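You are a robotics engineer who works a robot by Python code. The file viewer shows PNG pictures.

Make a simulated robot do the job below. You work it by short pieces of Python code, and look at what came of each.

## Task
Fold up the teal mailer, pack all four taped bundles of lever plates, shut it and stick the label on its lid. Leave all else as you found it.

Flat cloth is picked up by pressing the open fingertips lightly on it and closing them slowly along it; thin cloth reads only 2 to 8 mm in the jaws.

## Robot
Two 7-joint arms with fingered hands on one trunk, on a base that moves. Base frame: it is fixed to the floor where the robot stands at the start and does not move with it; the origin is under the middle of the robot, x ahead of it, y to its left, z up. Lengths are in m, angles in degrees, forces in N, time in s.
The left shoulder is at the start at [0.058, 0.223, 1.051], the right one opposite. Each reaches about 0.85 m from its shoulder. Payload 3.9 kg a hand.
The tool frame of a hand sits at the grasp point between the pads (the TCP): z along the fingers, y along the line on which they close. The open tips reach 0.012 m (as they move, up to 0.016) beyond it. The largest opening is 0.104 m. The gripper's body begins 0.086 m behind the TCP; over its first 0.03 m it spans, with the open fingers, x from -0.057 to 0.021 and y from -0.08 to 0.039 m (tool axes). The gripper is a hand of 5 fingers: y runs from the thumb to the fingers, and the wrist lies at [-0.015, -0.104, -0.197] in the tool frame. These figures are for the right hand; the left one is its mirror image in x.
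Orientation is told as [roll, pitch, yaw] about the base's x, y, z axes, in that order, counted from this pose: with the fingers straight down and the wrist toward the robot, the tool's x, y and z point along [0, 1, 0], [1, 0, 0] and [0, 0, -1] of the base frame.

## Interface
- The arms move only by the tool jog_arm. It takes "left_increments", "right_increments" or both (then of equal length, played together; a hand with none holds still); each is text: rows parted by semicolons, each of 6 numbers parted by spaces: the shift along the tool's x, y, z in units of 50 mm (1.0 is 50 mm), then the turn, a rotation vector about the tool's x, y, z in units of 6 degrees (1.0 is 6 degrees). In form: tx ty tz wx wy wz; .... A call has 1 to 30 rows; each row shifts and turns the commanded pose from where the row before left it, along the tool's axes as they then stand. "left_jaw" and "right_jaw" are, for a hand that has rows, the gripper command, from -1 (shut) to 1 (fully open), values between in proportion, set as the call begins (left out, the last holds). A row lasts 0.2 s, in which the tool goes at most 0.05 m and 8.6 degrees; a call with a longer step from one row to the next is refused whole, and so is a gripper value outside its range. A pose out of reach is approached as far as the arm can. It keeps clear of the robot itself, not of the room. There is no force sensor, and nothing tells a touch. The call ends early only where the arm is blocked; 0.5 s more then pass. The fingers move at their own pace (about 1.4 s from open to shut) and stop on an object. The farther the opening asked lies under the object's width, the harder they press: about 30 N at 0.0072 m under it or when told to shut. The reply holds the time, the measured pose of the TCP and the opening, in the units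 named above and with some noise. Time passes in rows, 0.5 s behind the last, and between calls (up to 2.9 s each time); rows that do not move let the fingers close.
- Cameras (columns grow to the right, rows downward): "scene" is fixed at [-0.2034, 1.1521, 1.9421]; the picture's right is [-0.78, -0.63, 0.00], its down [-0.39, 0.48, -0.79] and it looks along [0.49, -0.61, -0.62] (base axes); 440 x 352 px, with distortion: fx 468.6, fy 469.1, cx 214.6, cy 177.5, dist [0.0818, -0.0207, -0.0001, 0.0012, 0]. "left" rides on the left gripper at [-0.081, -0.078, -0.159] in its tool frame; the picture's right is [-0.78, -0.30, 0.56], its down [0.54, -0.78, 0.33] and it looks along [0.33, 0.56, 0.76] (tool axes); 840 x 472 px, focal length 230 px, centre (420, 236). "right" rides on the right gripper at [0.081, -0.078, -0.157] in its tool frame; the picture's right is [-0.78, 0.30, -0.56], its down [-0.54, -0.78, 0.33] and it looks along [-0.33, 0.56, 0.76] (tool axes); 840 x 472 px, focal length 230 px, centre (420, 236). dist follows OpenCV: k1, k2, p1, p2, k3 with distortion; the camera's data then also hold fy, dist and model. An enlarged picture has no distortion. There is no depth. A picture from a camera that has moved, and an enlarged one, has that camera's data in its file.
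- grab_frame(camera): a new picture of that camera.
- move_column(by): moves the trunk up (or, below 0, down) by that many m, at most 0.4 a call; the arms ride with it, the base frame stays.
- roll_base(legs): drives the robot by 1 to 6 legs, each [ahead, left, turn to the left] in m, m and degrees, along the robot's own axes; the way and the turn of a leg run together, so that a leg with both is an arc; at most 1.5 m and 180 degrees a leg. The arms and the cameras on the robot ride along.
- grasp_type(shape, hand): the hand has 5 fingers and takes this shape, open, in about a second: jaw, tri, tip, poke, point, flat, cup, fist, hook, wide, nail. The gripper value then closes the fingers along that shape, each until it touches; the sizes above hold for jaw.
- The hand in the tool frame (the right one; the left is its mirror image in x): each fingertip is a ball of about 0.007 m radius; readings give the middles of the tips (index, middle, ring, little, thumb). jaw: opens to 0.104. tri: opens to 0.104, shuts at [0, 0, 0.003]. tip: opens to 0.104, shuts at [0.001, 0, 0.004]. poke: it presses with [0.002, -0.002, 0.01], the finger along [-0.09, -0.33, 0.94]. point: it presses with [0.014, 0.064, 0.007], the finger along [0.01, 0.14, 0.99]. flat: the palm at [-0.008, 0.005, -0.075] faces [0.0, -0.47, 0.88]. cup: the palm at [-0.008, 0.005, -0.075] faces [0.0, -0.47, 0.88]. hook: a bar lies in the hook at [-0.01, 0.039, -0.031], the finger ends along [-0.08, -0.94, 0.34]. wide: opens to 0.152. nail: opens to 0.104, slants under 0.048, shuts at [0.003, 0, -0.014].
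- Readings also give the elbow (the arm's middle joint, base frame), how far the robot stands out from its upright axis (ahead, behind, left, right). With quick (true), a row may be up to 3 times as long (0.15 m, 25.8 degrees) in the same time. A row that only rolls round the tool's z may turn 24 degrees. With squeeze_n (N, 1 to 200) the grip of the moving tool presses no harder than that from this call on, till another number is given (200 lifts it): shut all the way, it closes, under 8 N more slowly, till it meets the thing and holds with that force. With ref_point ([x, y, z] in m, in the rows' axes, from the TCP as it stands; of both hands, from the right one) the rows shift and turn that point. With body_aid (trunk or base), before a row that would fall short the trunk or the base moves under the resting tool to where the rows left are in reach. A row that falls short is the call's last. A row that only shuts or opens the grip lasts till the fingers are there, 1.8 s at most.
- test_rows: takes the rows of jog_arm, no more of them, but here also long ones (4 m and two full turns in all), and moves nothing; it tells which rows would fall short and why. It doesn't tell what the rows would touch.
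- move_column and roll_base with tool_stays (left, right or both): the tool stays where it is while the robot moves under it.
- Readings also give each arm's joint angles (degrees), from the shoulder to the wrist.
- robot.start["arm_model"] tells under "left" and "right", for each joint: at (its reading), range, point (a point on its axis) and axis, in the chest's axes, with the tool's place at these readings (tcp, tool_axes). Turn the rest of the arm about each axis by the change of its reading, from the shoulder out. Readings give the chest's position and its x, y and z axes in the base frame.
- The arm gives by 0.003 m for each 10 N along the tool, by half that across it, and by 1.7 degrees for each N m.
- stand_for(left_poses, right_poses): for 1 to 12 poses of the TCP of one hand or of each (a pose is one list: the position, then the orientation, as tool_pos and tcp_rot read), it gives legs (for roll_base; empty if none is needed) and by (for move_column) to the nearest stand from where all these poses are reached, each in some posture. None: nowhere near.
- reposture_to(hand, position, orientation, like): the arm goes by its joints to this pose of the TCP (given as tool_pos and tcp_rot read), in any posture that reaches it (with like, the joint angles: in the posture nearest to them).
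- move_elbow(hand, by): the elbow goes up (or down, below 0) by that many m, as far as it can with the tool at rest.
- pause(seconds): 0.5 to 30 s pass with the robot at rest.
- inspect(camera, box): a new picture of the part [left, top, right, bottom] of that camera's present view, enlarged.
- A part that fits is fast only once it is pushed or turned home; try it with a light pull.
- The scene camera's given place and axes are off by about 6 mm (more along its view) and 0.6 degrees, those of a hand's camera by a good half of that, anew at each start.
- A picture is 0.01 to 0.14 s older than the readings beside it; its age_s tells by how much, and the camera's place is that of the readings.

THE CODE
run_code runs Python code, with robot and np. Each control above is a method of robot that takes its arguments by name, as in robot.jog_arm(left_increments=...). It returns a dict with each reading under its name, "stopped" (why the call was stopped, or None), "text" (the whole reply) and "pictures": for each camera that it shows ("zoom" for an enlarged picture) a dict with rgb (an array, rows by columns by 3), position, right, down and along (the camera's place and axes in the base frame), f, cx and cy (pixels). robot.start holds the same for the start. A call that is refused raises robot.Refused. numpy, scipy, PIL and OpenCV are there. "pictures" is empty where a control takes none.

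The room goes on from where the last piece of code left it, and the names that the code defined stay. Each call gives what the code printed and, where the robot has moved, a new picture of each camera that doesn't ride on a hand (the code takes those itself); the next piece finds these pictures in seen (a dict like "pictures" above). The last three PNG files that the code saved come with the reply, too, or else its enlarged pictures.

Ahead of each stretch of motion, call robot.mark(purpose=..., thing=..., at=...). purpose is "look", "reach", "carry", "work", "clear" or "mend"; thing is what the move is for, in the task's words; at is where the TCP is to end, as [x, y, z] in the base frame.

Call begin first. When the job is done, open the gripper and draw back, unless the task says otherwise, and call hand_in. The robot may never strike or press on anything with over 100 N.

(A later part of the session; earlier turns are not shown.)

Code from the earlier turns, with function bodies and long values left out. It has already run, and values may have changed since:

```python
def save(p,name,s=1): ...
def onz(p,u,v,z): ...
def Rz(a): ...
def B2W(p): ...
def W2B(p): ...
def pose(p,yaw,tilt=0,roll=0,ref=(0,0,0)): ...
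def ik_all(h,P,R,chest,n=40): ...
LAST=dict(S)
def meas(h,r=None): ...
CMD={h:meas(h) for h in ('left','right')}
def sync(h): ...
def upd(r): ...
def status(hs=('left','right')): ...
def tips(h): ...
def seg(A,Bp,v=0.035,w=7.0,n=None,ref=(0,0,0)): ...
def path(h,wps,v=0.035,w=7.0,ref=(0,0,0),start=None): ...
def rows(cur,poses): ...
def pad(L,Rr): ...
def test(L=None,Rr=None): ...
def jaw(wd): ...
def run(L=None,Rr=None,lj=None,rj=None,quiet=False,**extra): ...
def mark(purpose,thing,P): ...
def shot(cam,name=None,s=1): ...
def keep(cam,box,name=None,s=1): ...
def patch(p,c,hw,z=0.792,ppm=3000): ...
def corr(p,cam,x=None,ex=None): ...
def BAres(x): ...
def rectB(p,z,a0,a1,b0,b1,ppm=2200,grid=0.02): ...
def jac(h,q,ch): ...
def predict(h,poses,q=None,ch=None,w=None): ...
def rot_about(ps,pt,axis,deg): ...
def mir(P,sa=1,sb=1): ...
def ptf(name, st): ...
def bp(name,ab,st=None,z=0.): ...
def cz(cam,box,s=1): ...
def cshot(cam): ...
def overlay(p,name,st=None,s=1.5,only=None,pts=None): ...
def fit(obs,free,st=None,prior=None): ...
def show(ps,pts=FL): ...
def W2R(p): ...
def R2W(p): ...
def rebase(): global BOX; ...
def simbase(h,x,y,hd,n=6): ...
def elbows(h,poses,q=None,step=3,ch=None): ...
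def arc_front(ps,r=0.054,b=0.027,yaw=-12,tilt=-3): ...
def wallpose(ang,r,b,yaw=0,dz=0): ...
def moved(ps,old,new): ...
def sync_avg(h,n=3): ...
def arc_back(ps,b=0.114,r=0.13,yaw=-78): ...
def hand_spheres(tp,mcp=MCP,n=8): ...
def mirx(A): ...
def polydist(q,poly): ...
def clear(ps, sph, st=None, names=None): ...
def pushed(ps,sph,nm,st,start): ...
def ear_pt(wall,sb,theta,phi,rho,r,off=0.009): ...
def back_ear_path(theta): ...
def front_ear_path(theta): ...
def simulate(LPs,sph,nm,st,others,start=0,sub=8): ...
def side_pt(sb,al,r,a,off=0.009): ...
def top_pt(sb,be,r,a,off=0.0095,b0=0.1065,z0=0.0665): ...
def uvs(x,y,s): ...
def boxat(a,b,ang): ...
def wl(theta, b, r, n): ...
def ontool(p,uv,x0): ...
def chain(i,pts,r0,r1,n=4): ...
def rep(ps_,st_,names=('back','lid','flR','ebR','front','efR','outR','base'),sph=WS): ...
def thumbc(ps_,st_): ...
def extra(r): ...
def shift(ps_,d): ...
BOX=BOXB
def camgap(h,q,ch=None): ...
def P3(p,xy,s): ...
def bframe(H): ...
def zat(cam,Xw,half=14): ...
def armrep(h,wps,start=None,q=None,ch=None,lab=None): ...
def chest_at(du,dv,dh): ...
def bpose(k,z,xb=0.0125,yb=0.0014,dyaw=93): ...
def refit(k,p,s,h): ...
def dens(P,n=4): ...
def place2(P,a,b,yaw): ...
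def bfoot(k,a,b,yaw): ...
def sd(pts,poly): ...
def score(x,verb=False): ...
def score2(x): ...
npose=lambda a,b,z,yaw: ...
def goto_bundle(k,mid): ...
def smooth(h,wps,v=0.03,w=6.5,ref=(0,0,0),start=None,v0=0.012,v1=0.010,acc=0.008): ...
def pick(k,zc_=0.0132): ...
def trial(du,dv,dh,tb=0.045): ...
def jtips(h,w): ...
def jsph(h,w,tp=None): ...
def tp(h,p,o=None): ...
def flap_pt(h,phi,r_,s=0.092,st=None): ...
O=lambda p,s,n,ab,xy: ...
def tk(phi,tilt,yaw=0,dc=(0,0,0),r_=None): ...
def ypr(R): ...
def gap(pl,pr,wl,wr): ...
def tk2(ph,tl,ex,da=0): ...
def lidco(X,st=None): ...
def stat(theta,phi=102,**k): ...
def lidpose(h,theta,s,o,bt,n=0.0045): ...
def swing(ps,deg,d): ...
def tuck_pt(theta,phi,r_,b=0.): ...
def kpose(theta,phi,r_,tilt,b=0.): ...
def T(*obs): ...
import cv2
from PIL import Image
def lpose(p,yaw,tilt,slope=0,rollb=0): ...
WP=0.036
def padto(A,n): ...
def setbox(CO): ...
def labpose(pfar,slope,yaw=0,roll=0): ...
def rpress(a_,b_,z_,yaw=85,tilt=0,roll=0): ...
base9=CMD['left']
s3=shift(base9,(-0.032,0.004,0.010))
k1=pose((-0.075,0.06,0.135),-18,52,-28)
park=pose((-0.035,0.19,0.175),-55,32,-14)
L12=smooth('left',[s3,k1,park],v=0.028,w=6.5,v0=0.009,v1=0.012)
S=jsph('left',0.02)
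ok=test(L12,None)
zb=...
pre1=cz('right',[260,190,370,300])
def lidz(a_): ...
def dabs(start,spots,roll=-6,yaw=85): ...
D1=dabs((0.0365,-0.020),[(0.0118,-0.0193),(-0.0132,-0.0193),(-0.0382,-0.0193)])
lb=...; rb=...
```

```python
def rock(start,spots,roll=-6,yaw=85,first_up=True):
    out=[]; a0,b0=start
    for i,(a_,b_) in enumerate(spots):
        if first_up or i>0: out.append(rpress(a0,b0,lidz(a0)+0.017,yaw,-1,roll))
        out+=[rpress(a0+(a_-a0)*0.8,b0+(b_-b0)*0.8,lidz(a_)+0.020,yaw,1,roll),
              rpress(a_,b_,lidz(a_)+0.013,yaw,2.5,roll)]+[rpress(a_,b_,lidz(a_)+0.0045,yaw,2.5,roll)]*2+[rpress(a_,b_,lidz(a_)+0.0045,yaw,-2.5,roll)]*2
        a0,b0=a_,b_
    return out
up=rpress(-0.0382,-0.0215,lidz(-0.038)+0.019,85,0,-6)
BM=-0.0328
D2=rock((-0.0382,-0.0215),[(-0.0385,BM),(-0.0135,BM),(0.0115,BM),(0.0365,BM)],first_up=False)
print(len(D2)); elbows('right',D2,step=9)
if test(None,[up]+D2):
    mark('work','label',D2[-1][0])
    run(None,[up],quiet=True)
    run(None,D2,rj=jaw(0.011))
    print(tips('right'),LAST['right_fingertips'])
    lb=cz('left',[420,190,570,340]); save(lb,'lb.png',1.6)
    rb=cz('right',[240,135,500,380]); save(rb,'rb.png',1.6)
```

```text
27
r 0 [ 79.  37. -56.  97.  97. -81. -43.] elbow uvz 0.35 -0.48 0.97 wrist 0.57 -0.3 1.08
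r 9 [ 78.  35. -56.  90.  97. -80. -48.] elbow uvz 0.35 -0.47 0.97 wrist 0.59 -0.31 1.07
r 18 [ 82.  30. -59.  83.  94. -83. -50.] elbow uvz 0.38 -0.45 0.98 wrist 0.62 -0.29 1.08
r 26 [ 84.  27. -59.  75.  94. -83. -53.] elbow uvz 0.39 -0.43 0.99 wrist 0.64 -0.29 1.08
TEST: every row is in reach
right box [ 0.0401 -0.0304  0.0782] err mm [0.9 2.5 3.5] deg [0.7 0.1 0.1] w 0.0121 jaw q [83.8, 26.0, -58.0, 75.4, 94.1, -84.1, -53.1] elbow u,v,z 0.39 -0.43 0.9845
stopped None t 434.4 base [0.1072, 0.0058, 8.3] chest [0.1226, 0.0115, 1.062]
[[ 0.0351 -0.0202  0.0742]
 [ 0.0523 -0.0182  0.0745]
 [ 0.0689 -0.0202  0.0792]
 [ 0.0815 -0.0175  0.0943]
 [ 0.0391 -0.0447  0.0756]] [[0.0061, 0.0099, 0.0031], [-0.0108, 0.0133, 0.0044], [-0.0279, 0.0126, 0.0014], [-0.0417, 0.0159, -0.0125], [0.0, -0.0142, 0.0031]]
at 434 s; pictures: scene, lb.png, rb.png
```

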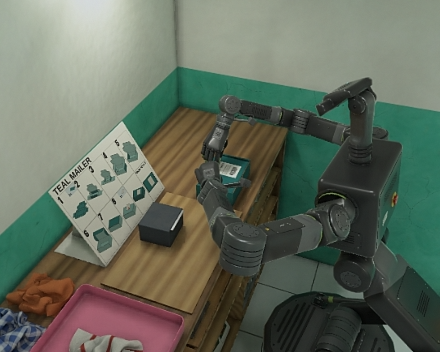

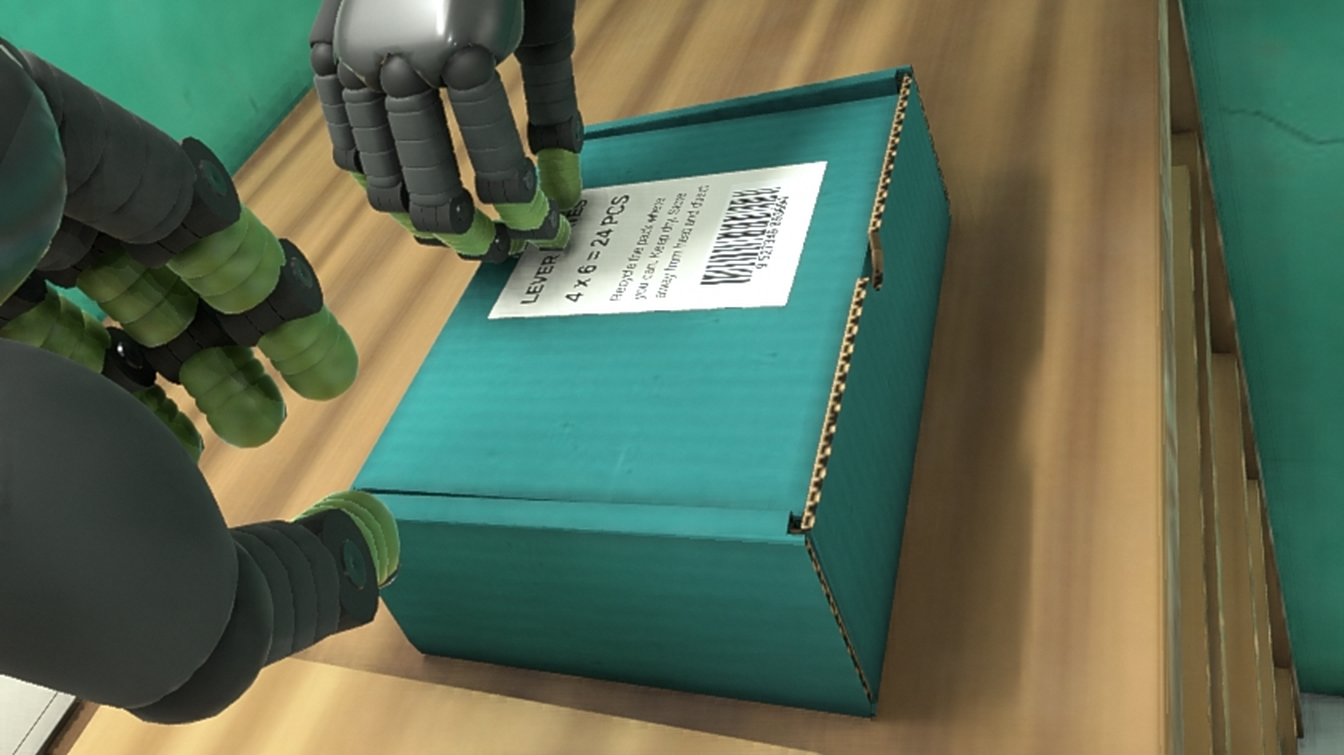

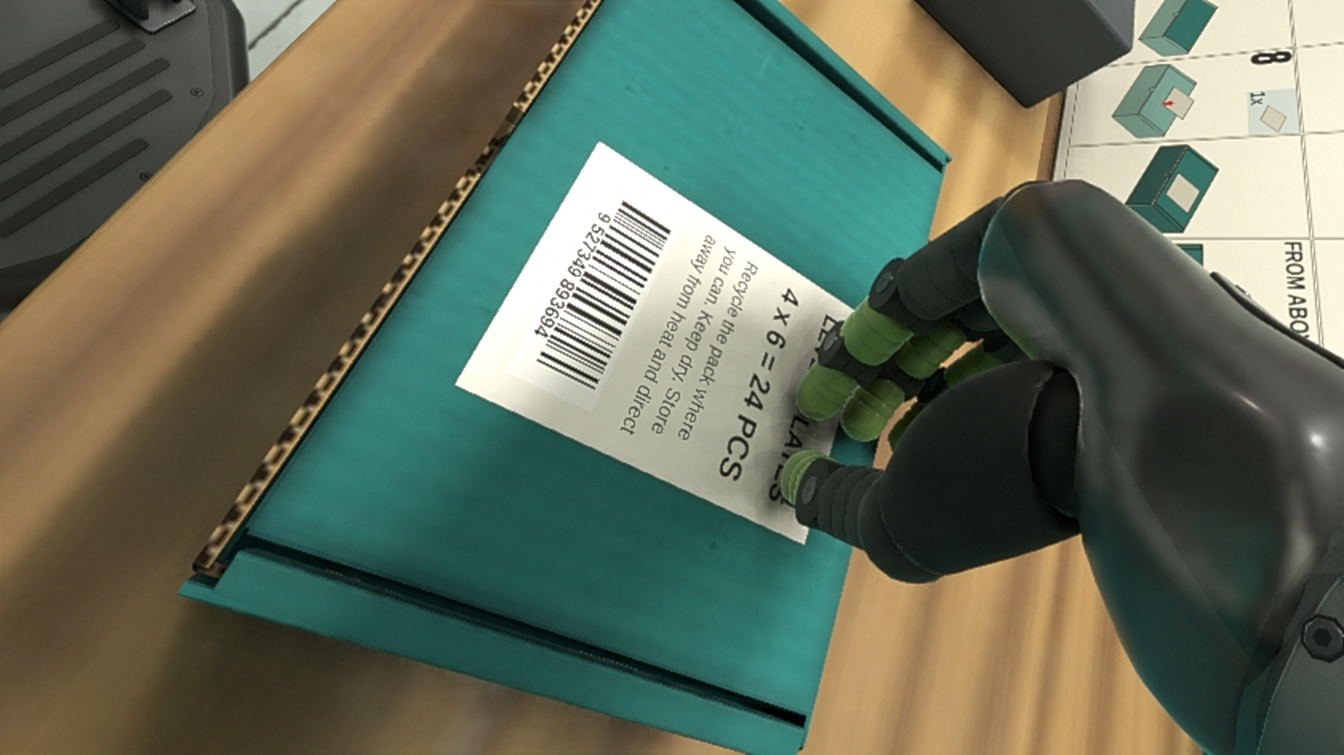

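```python
a_,b0,b_=0.0368,BM,-0.0085
D3=[rpress(a_,b0,lidz(a_)+0.017,85,-2.5,-6),rpress(a_,b0+(b_-b0)*0.8,lidz(a_)+0.020,85,-2.5,-6),rpress(a_,b_,lidz(a_)+0.013,85,-2.5,-6)]+[rpress(a_,b_,lidz(a_)+0.004,85,-2.5,-6)]*4
D3+=[rpress(a_,b_,lidz(a_)+0.017,85,-2,-6),rpress(a_-0.003,b_-0.005,lidz(a_)+0.036,83,0,-5)]
rend=pose((-0.035,-0.10,0.21),55,12,0)
R13=smooth('right',[pose((0.015,-0.04,0.155),73,5,-2),rend],v=0.028,w=7,start=D3[-1],v0=0.02,v1=0.012)
lend=pose((-0.045,0.215,0.21),-55,32,-14)
L13=seg(CMD['left'],lend,n=len(R13))
print(len(D3),len(R13),min(gap(x,y,0.104,0.104) for x,y in zip(L13,R13))); elbows('right',R13,step=3)
ok=test([CMD['left']]*len(D3)+L13,D3+R13)
if ok:
    mark('work','label',D3[5][0])
    run(None,D3)
    lb=cz('left',[420,190,570,340]); save(lb,'lb.png',1.6)
    rb=cz('right',[240,135,500,380]); save(rb,'rb.png',1.6)
```

```text
9 7 0.11
r 0 [ 86.  27. -56.  78.  96. -84. -44.] elbow uvz 0.39 -0.43 1.0 wrist 0.63 -0.29 1.12
r 3 [ 86.  39. -49.  91.  99. -81. -28.] elbow uvz 0.35 -0.48 1.01 wrist 0.57 -0.35 1.16
r 6 [ 84.  49. -45. 100. 100. -78. -17.] elbow uvz 0.3 -0.52 1.01 wrist 0.52 -0.39 1.18
TEST: every row is in reach
right box [ 0.0362 -0.0139  0.1075] err mm [-0.3 -0.1  1.3] deg [-0.1  0.3  0.3] w 0.0122 jaw q [86.1, 25.2, -57.5, 76.7, 95.7, -84.1, -47.6] elbow u,v,z 0.39 -0.42 0.9977
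stopped None t 436.8 base [0.1072, 0.0058, 8.3] chest [0.1242, 0.0116, 1.0598]
at 437 s; pictures: scene, lb.png, rb.png
```

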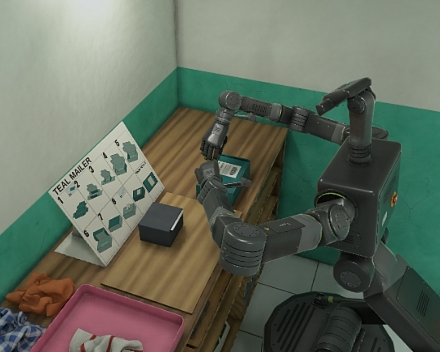

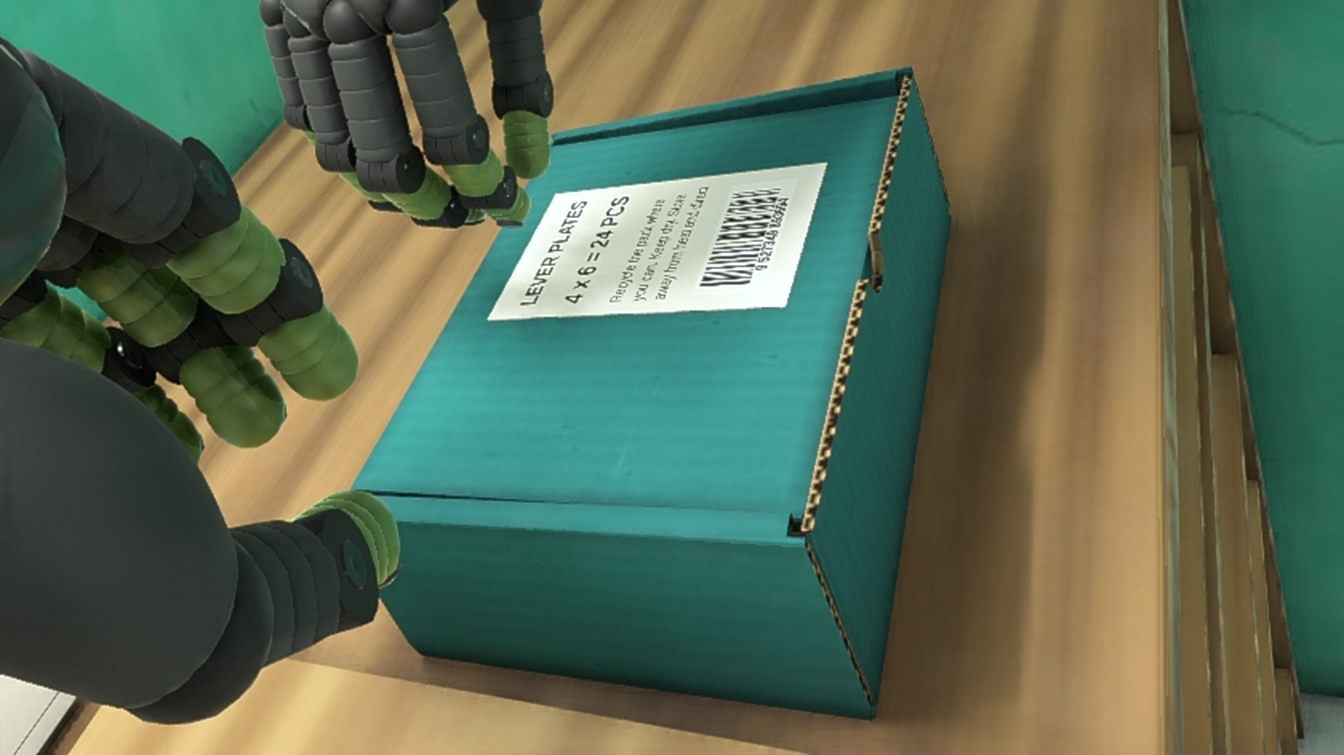

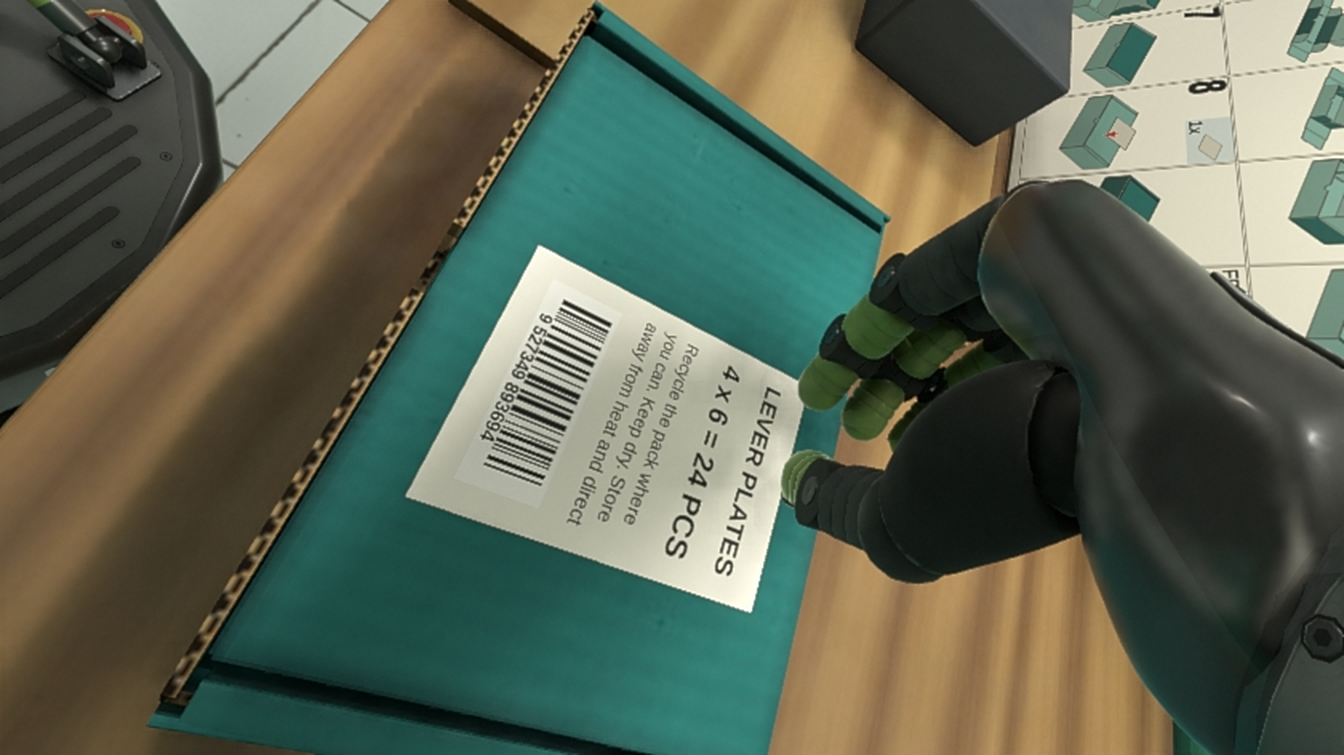

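```python
h1=cz('right',[290,205,440,340]); save(h1,'h1.png',1.7)
h2=cz('left',[458,212,542,262]); save(h2,'h2.png',1.7)
def lidrect(p_,name,sc=5000):
    A_,B_=np.meshgrid(np.arange(0.08,-0.08,-1/sc),np.arange(0.12,-0.12,-1/sc),indexing='ij')
    Z_=0.0667-(0.05-A_)*0.021
    Rb=Rz(BOX['ang']); X=np.stack([A_,B_,Z_],-1)@Rb.T+BOX['c']
    d=X-np.array(p_['position'])
    zc=d@np.array(p_['along']); u=p_['cx']+p_['f']*(d@np.array(p_['right']))/zc; v=p_['cy']+p_['f']*(d@np.array(p_['down']))/zc
    im=cv2.remap(p_['rgb'],(u-0.5).astype(np.float32),(v-0.5).astype(np.float32),cv2.INTER_CUBIC)
    Image.fromarray(im).save(name); return im
h3=cz('right',[220,130,480,385])
im=lidrect(h3,'h3.png')
```

```text
at 437 s; pictures: h1.png, h2.png, h3.png
```

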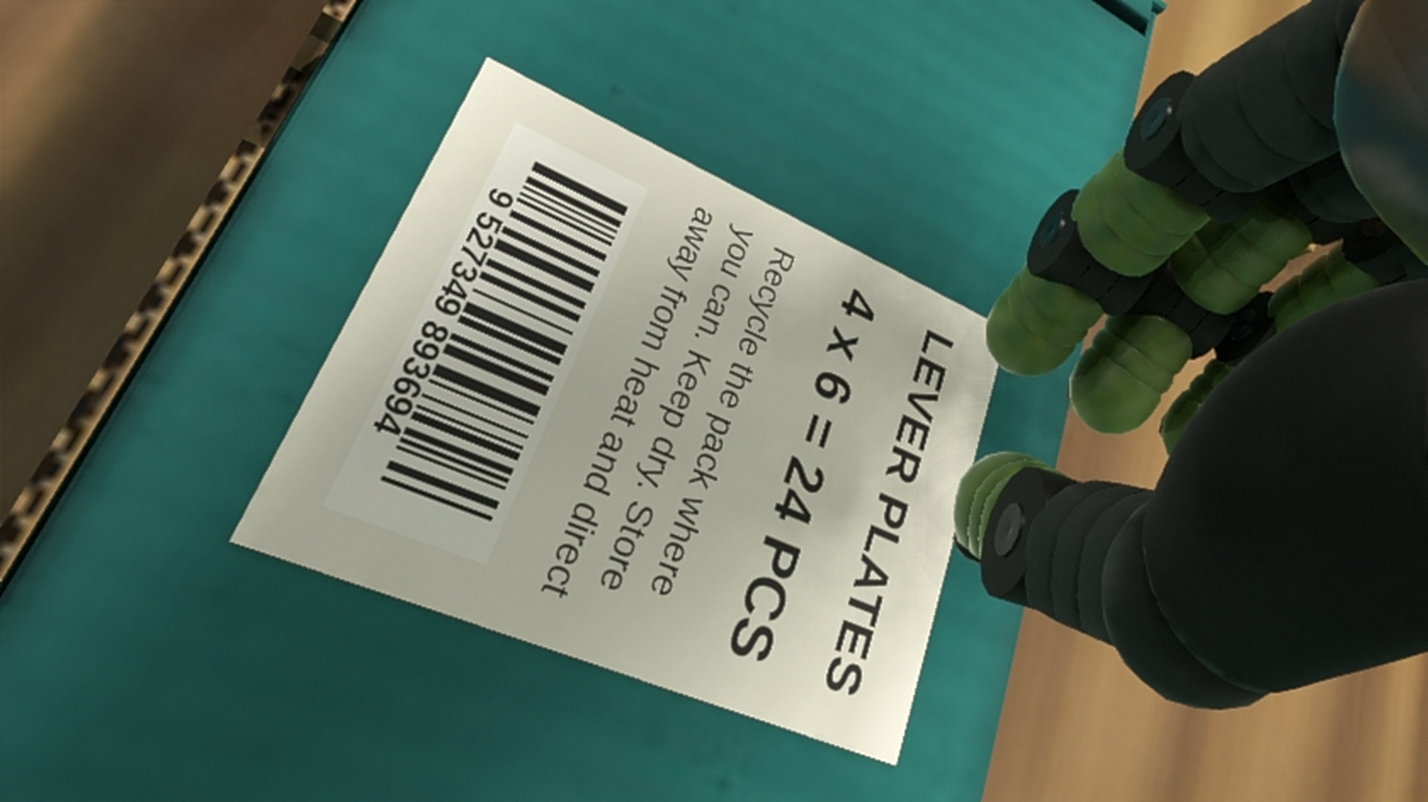

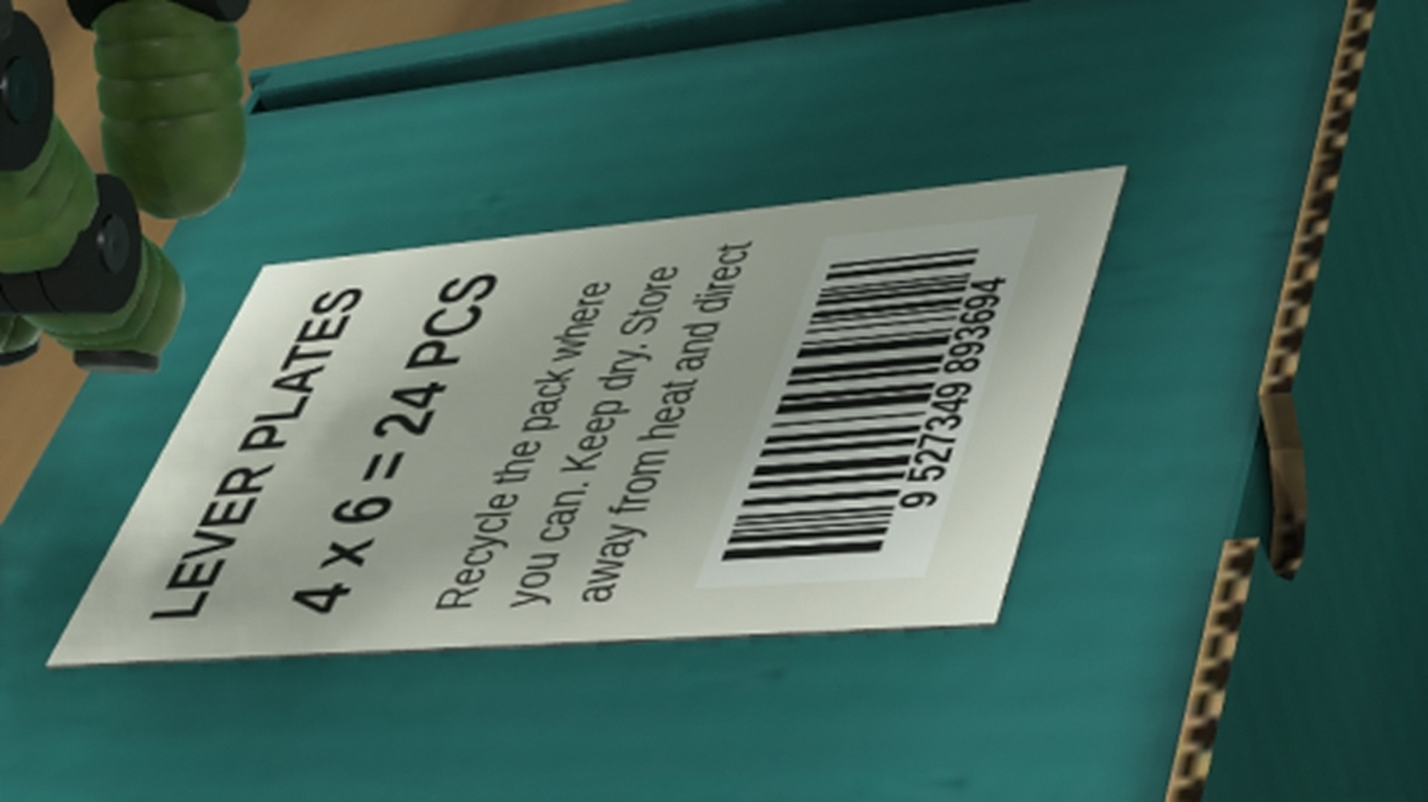

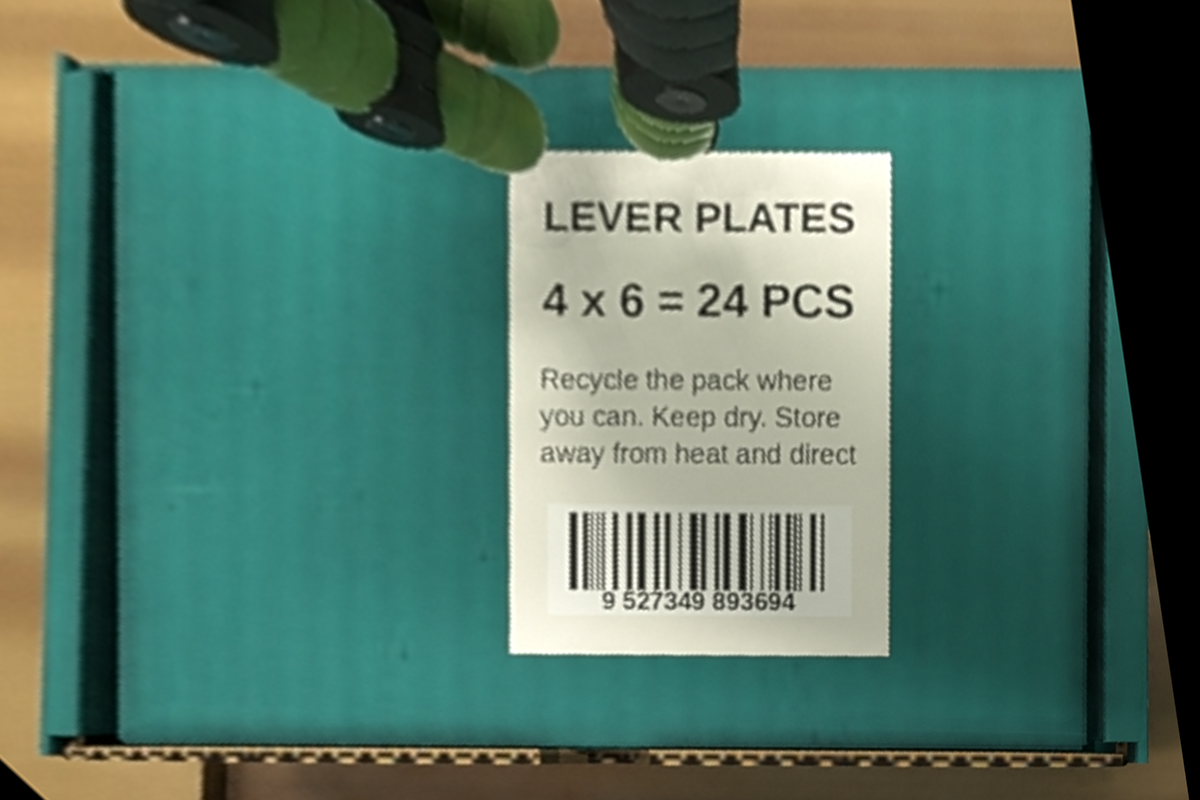

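```python
WT=0.051
IT=np.array(jtips('right',WT)[0])
t1=pose((0.012,0.0,0.122),52,8,-3,ref=IT)
t2=pose((-0.022,-0.010,0.114),16,18,0,ref=IT)
t3=pose((-0.0245,-0.012,0.092),4,22,0,ref=IT)
t4=pose((-0.0230,-0.012,0.0712),3,22,0,ref=IT)
R14=smooth('right',[t1,t2,t3,t4],v=0.02,w=7.5,v0=0.012,v1=0.005,ref=IT)
S=jsph('right',WT)
for p_ in R14:
    th=[(W2B(p_[0]+p_[1]@c),r_) for i,c,r_ in S if i==4]
    def dbox(x,r_):
        q=np.maximum(np.abs(x-np.array([-0.002,0,0.034]))-np.array([0.071,0.109,0.034]),0); return np.linalg.norm(q)-r_
    print(ypr(p_[1]),np.round(W2B(p_[0]+p_[1]@IT),3),'thumb gap',round(min(dbox(*t) for t in th),4),'hands',gap(CMD['left'],p_,0.02,WT))
elbows('right',R14,step=3); test(None,R14)
```

```text
[78.9  1.1 -5. ] [0.032 0.016 0.106] thumb gap 0.0311 hands 0.144
[72.   3.  -4.8] [0.027 0.011 0.113] thumb gap 0.0353 hands 0.146
[65.1  4.8 -4.4] [0.022 0.007 0.118] thumb gap 0.0382 hands 0.149
[58.1  6.5 -3.7] [0.017 0.003 0.121] thumb gap 0.0394 hands 0.153
[51.1  8.3 -3. ] [ 0.011 -0.     0.122] thumb gap 0.0383 hands 0.156
[44.3 10.3 -2.9] [ 0.004 -0.003  0.122] thumb gap 0.0356 hands 0.158
[37.4 12.3 -2.6] [-0.004 -0.005  0.121] thumb gap 0.0323 hands 0.16
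[30.4 14.3 -2. ] [-0.011 -0.007  0.119] thumb gap 0.0285 hands 0.162
[23.4 16.2 -1.1] [-0.018 -0.009  0.117] thumb gap 0.0241 hands 0.164
[16.2 17.9 -0. ] [-0.022 -0.01   0.114] thumb gap 0.0203 hands 0.167
[ 9.5 20.2 -0.1] [-0.024 -0.011  0.104] thumb gap 0.011 hands 0.168
[ 3.8 22.  -0. ] [-0.024 -0.012  0.088] thumb gap 0.005 hands 0.169
[ 3.2 22.  -0. ] [-0.024 -0.012  0.076] thumb gap 0.0041 hands 0.167
[ 3. 22.  0.] [-0.023 -0.012  0.071] thumb gap 0.0037 hands 0.166
r 0 [ 85.  28. -57.  80.  95. -82. -43.] elbow uvz 0.39 -0.43 0.99 wrist 0.63 -0.29 1.11
r 3 [ 81.  38. -55.  99.  86. -72. -16.] elbow uvz 0.35 -0.48 0.98 wrist 0.56 -0.3 1.11
r 6 [ 77.  46. -55. 117.  67. -66.  17.] elbow uvz 0.31 -0.51 0.97 wrist 0.48 -0.29 1.09
r 9 [ 72.  46. -57. 132.  42. -75.  49.] elbow uvz 0.3 -0.51 0.95 wrist 0.42 -0.25 1.06
r 12 [ 65.  41. -63. 136.  19. -85.  64.] elbow uvz 0.3 -0.49 0.92 wrist 0.39 -0.21 1.01
r 13 [ 64.  41. -64. 135.  18. -85.  64.] elbow uvz 0.3 -0.49 0.91 wrist 0.39 -0.21 1.01
TEST: every row is in reach
at 437 s; pictures: scene
```

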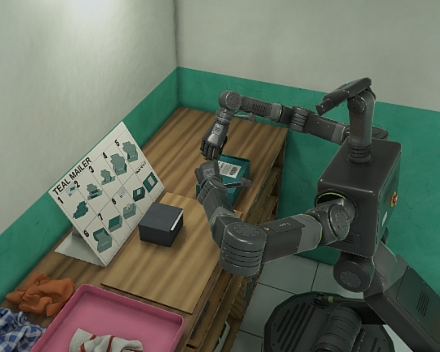

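```python
t2=pose((-0.026,-0.010,0.114),16,18,0,ref=IT)
t3=pose((-0.029,-0.012,0.092),4,22,0,ref=IT)
t4=pose((-0.0225,-0.012,0.0708),3,22,0,ref=IT)
R14=smooth('right',[t1,t2,t3,t4],v=0.02,w=7.5,v0=0.012,v1=0.005,ref=IT)
mark('work','label',t4[0])
run(None,R14,rj=jaw(WT))
print(tips('right'),LAST['right_fingertips'])
g0=cz('left',[458,205,560,290]); save(g0,'g0.png',1.6)
k0=cz('right',[300,170,520,380]); save(k0,'k0.png',1.6)
```

```text
right box [-0.0537 -0.0171  0.0636] err mm [-0.1  2.6  1.7] deg [ 0.1 -0.3  0.2] w 0.0512 jaw q [64.5, 40.2, -64.0, 135.4, 17.2, -85.4, 64.4] elbow u,v,z 0.31 -0.49 0.9108
stopped None t 440.2 base [0.1072, 0.0058, 8.3] chest [0.1237, 0.0112, 1.0603]
[[-0.0233 -0.0094  0.0717]
 [-0.0216 -0.026   0.073 ]
 [-0.0216 -0.0424  0.0757]
 [-0.0235 -0.0587  0.0879]
 [-0.0835 -0.0188  0.0486]] [[0.006, 0.0316, 0.0042], [-0.0107, 0.0328, 0.0033], [-0.027, 0.033, 0.0004], [-0.0432, 0.035, -0.012], [-0.0001, -0.0333, 0.0026]]
at 440 s; pictures: scene, g0.png, k0.png
```

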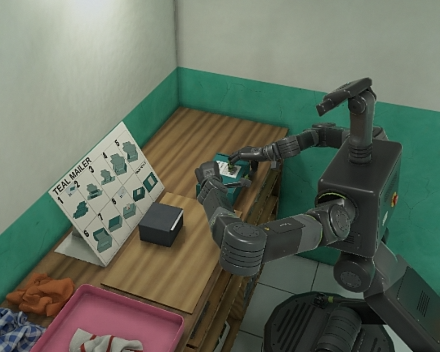

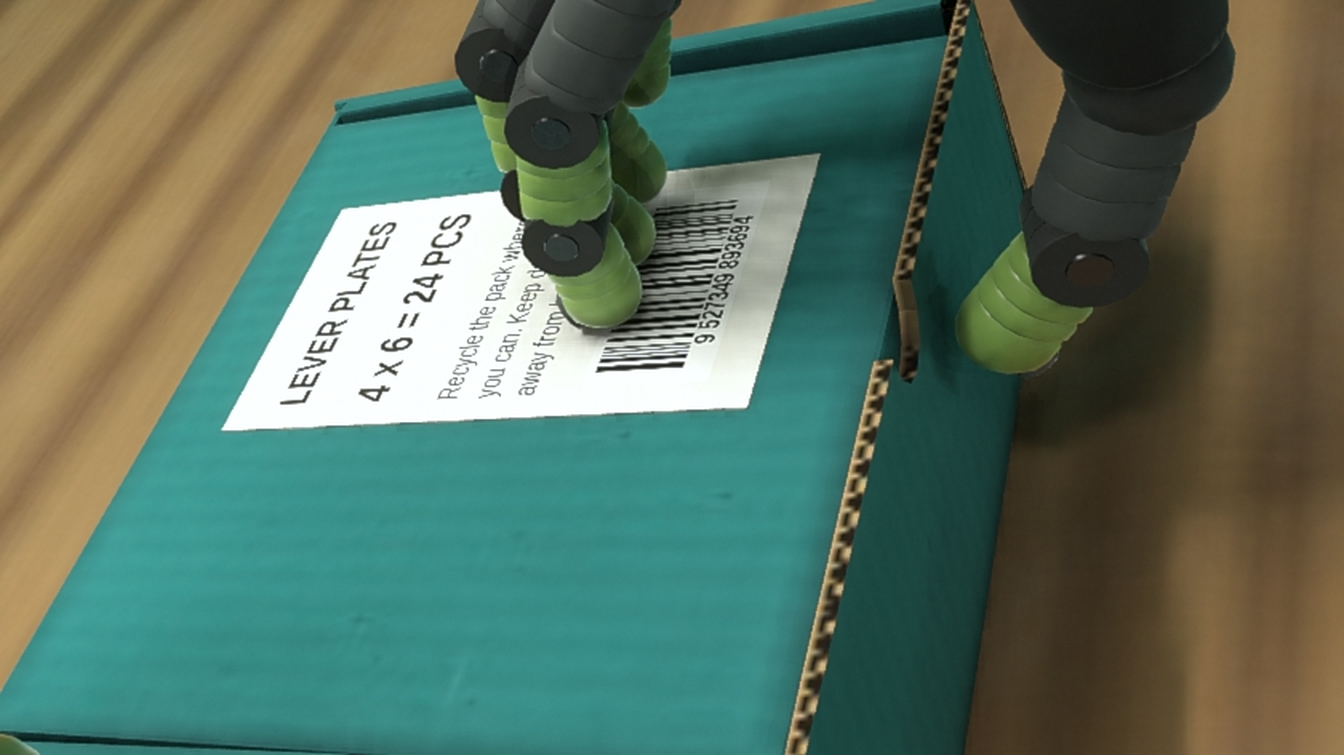

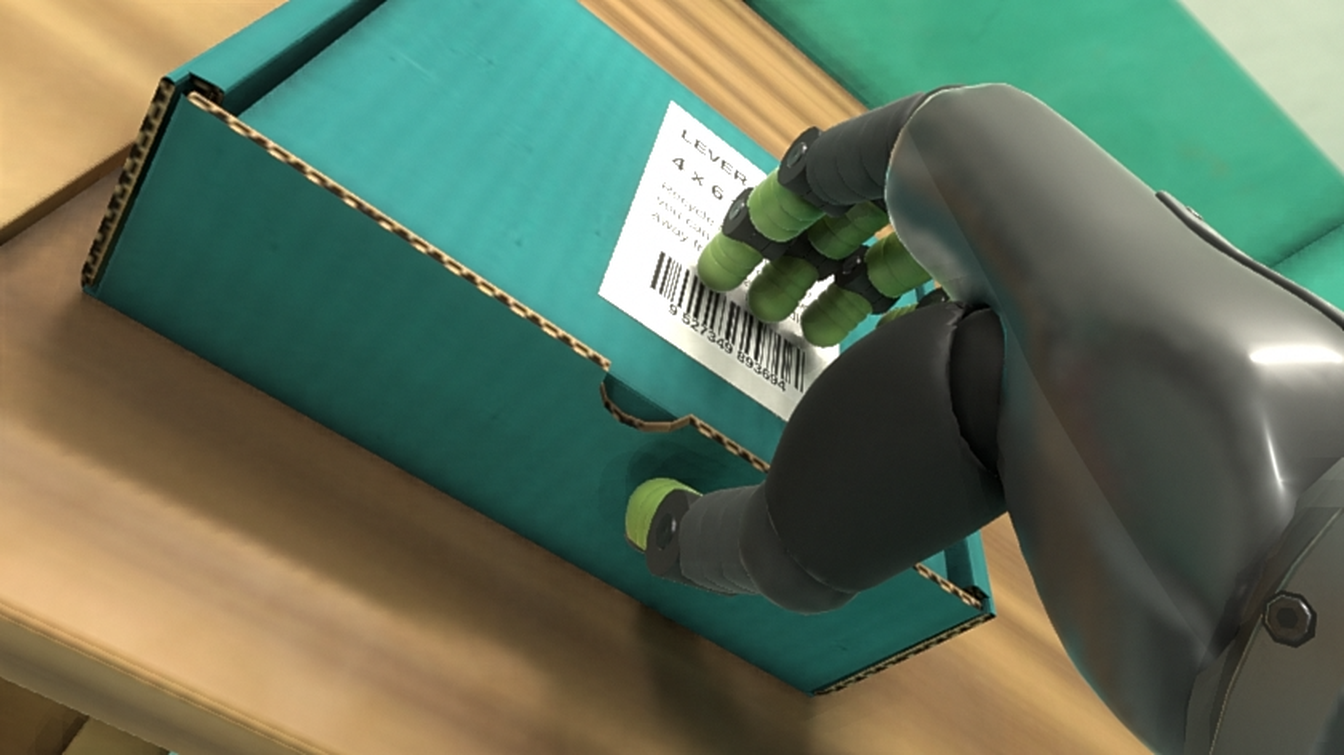

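```python
run(None,[CMD['right']],rj=jaw(0.032),squeeze_n=6)
print(tips('right'),LAST['right_fingertips'])
g1=cz('left',[458,205,560,290]); save(g1,'g1.png',1.6)
k1_=cz('right',[300,170,520,380]); save(k1_,'k1.png',1.6)
```

```text
right box [-0.0537 -0.0173  0.0664] err mm [-0.1  2.3  4.5] deg [ 0.2 -0.7  0.2] w 0.0375 jaw q [64.6, 40.2, -63.8, 135.5, 17.2, -85.4, 64.4] elbow u,v,z 0.31 -0.49 0.9138
stopped None t 445.4 base [0.1072, 0.0058, 8.3] chest [0.1233, 0.011, 1.0603]
[[-0.0284 -0.0101  0.0731]
 [-0.0277 -0.0271  0.0733]
 [-0.0351 -0.0435  0.0737]
 [-0.0353 -0.0581  0.0862]
 [-0.0782 -0.0183  0.0528]] [[0.0058, 0.0262, 0.0037], [-0.0112, 0.0261, 0.0034], [-0.0272, 0.0186, -0.0002], [-0.0417, 0.0225, -0.0122], [0.0003, -0.0279, 0.0031]]
at 445 s; pictures: scene, g1.png, k1.png
```

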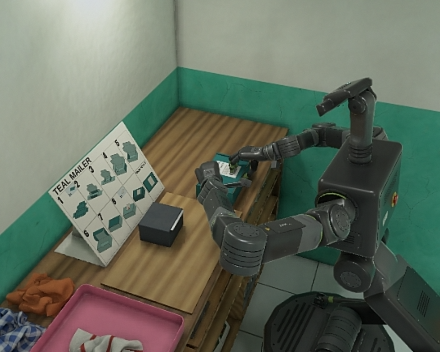

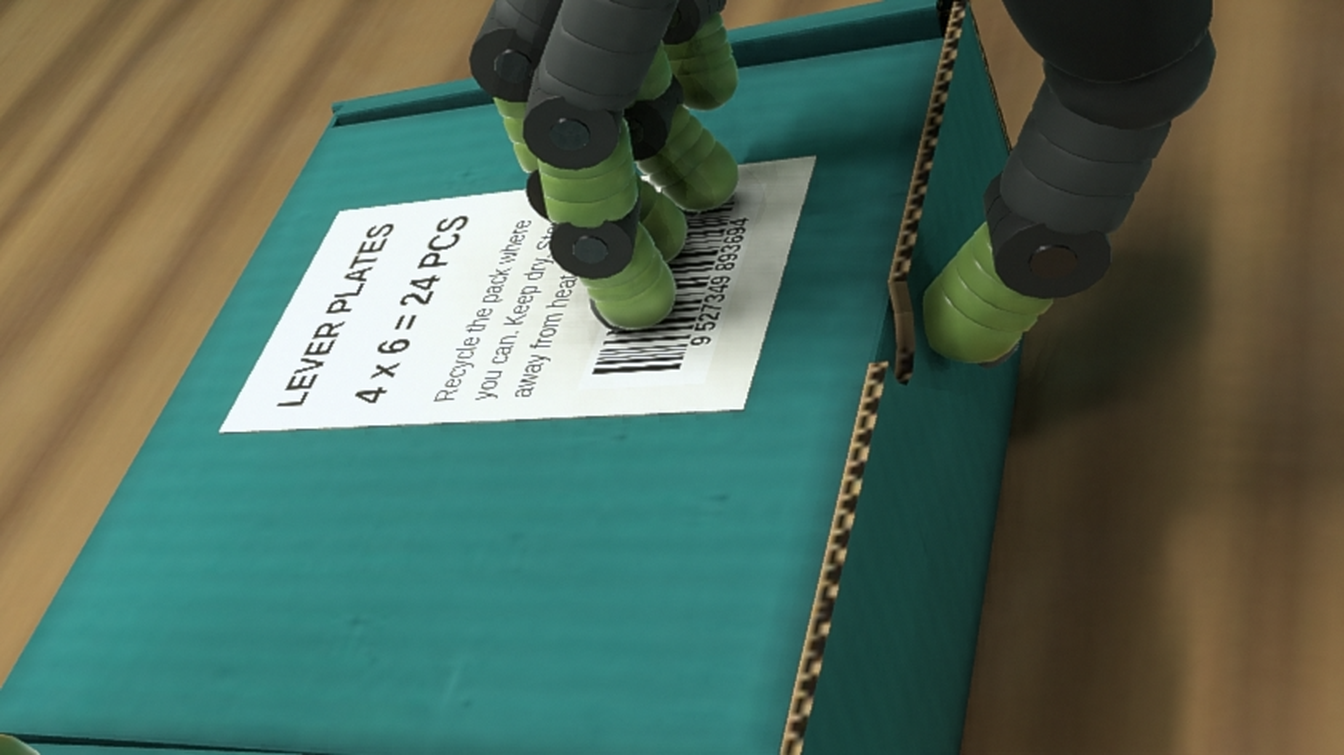

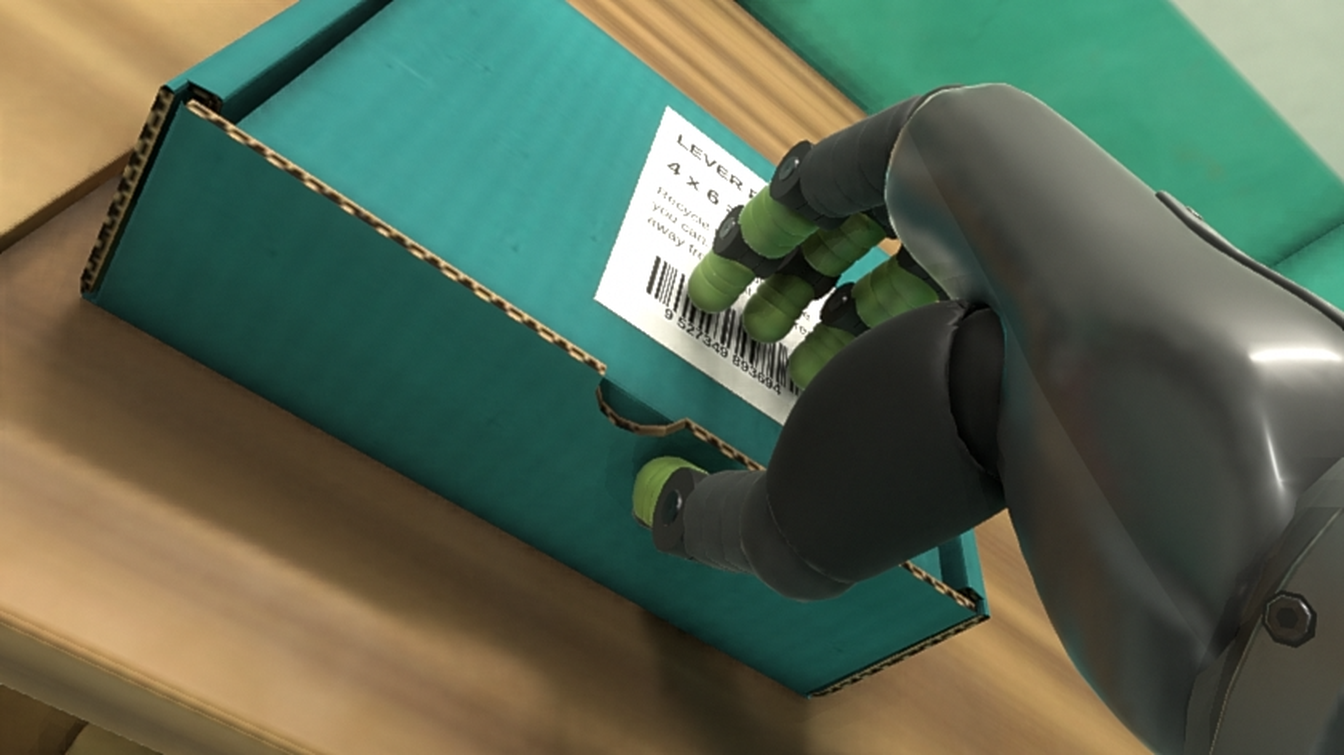

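```python
R15=seg(CMD['right'],shift(CMD['right'],(-0.003,0,0.009)),n=1); R15+=seg(R15[-1],shift(CMD['right'],(-0.009,0,0.042)),n=2)
rend=pose((-0.035,-0.13,0.22),22,10,0)
R16=smooth('right',[pose((-0.055,-0.05,0.17),10,17,0),rend],v=0.028,w=6,start=R15[-1],v0=0.02,v1=0.012)
lend=pose((-0.04,0.235,0.215),-55,32,-14)
L16=seg(CMD['left'],lend,n=len(R16))
print(len(R16),min(gap(x,y,0.104,0.104) for x,y in zip(L16,R16))); elbows('right',R15+R16,step=3)
ok=test([CMD['left']]*len(R15)+L16,R15+R16)
if ok:
    mark('clear','label',rend[0])
    run(None,R15,quiet=True)
    run(L16,R16,lj=1,rj=1,squeeze_n=200)
    zb=cz('scene',[140,125,280,250]); save(zb,'zb.png',2.5)
    rb=cz('right',[240,135,520,400]); save(rb,'rb.png',1.6)
    lb=cz('left',[420,190,590,350]); save(lb,'lb.png',1.6)
```

```text
8 0.15
r 0 [ 65.  41. -63. 136.  19. -86.  64.] elbow uvz 0.31 -0.49 0.92 wrist 0.39 -0.21 1.01
r 3 [ 72.  41. -57. 137.  31. -90.  61.] elbow uvz 0.32 -0.49 0.95 wrist 0.39 -0.22 1.07
r 6 [ 80.  47. -48. 128.  57. -85.  45.] elbow uvz 0.31 -0.51 0.99 wrist 0.42 -0.28 1.15
r 9 [ 84.  51. -43. 114.  74. -83.  24.] elbow uvz 0.29 -0.53 1.01 wrist 0.46 -0.35 1.19
r 10 [ 84.  52. -43. 112.  77. -83.  21.] elbow uvz 0.29 -0.53 1.02 wrist 0.46 -0.36 1.2
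TEST: every row is in reach
left box [-0.0389  0.2349  0.2155] err mm [ 1.1 -0.1  0.5] deg [0.2 0.  0.2] w 0.0984 jaw q [160.9, 75.2, -144.8, 124.9, 140.3, -21.7, -26.5] elbow u,v,z 0.3 0.49 1.1242
right box [-0.0346 -0.1294  0.2226] err mm [0.4 0.6 2.6] deg [0.2 0.1 0.2] w 0.096 jaw q [84.4, 50.8, -41.2, 112.1, 76.6, -84.1, 20.5] elbow u,v,z 0.29 -0.53 1.0105
stopped None t 448.6 base [0.1072, 0.0058, 8.3] chest [0.1244, 0.0103, 1.0602]
at 450 s; pictures: scene, zb.png, rb.png, lb.png
```

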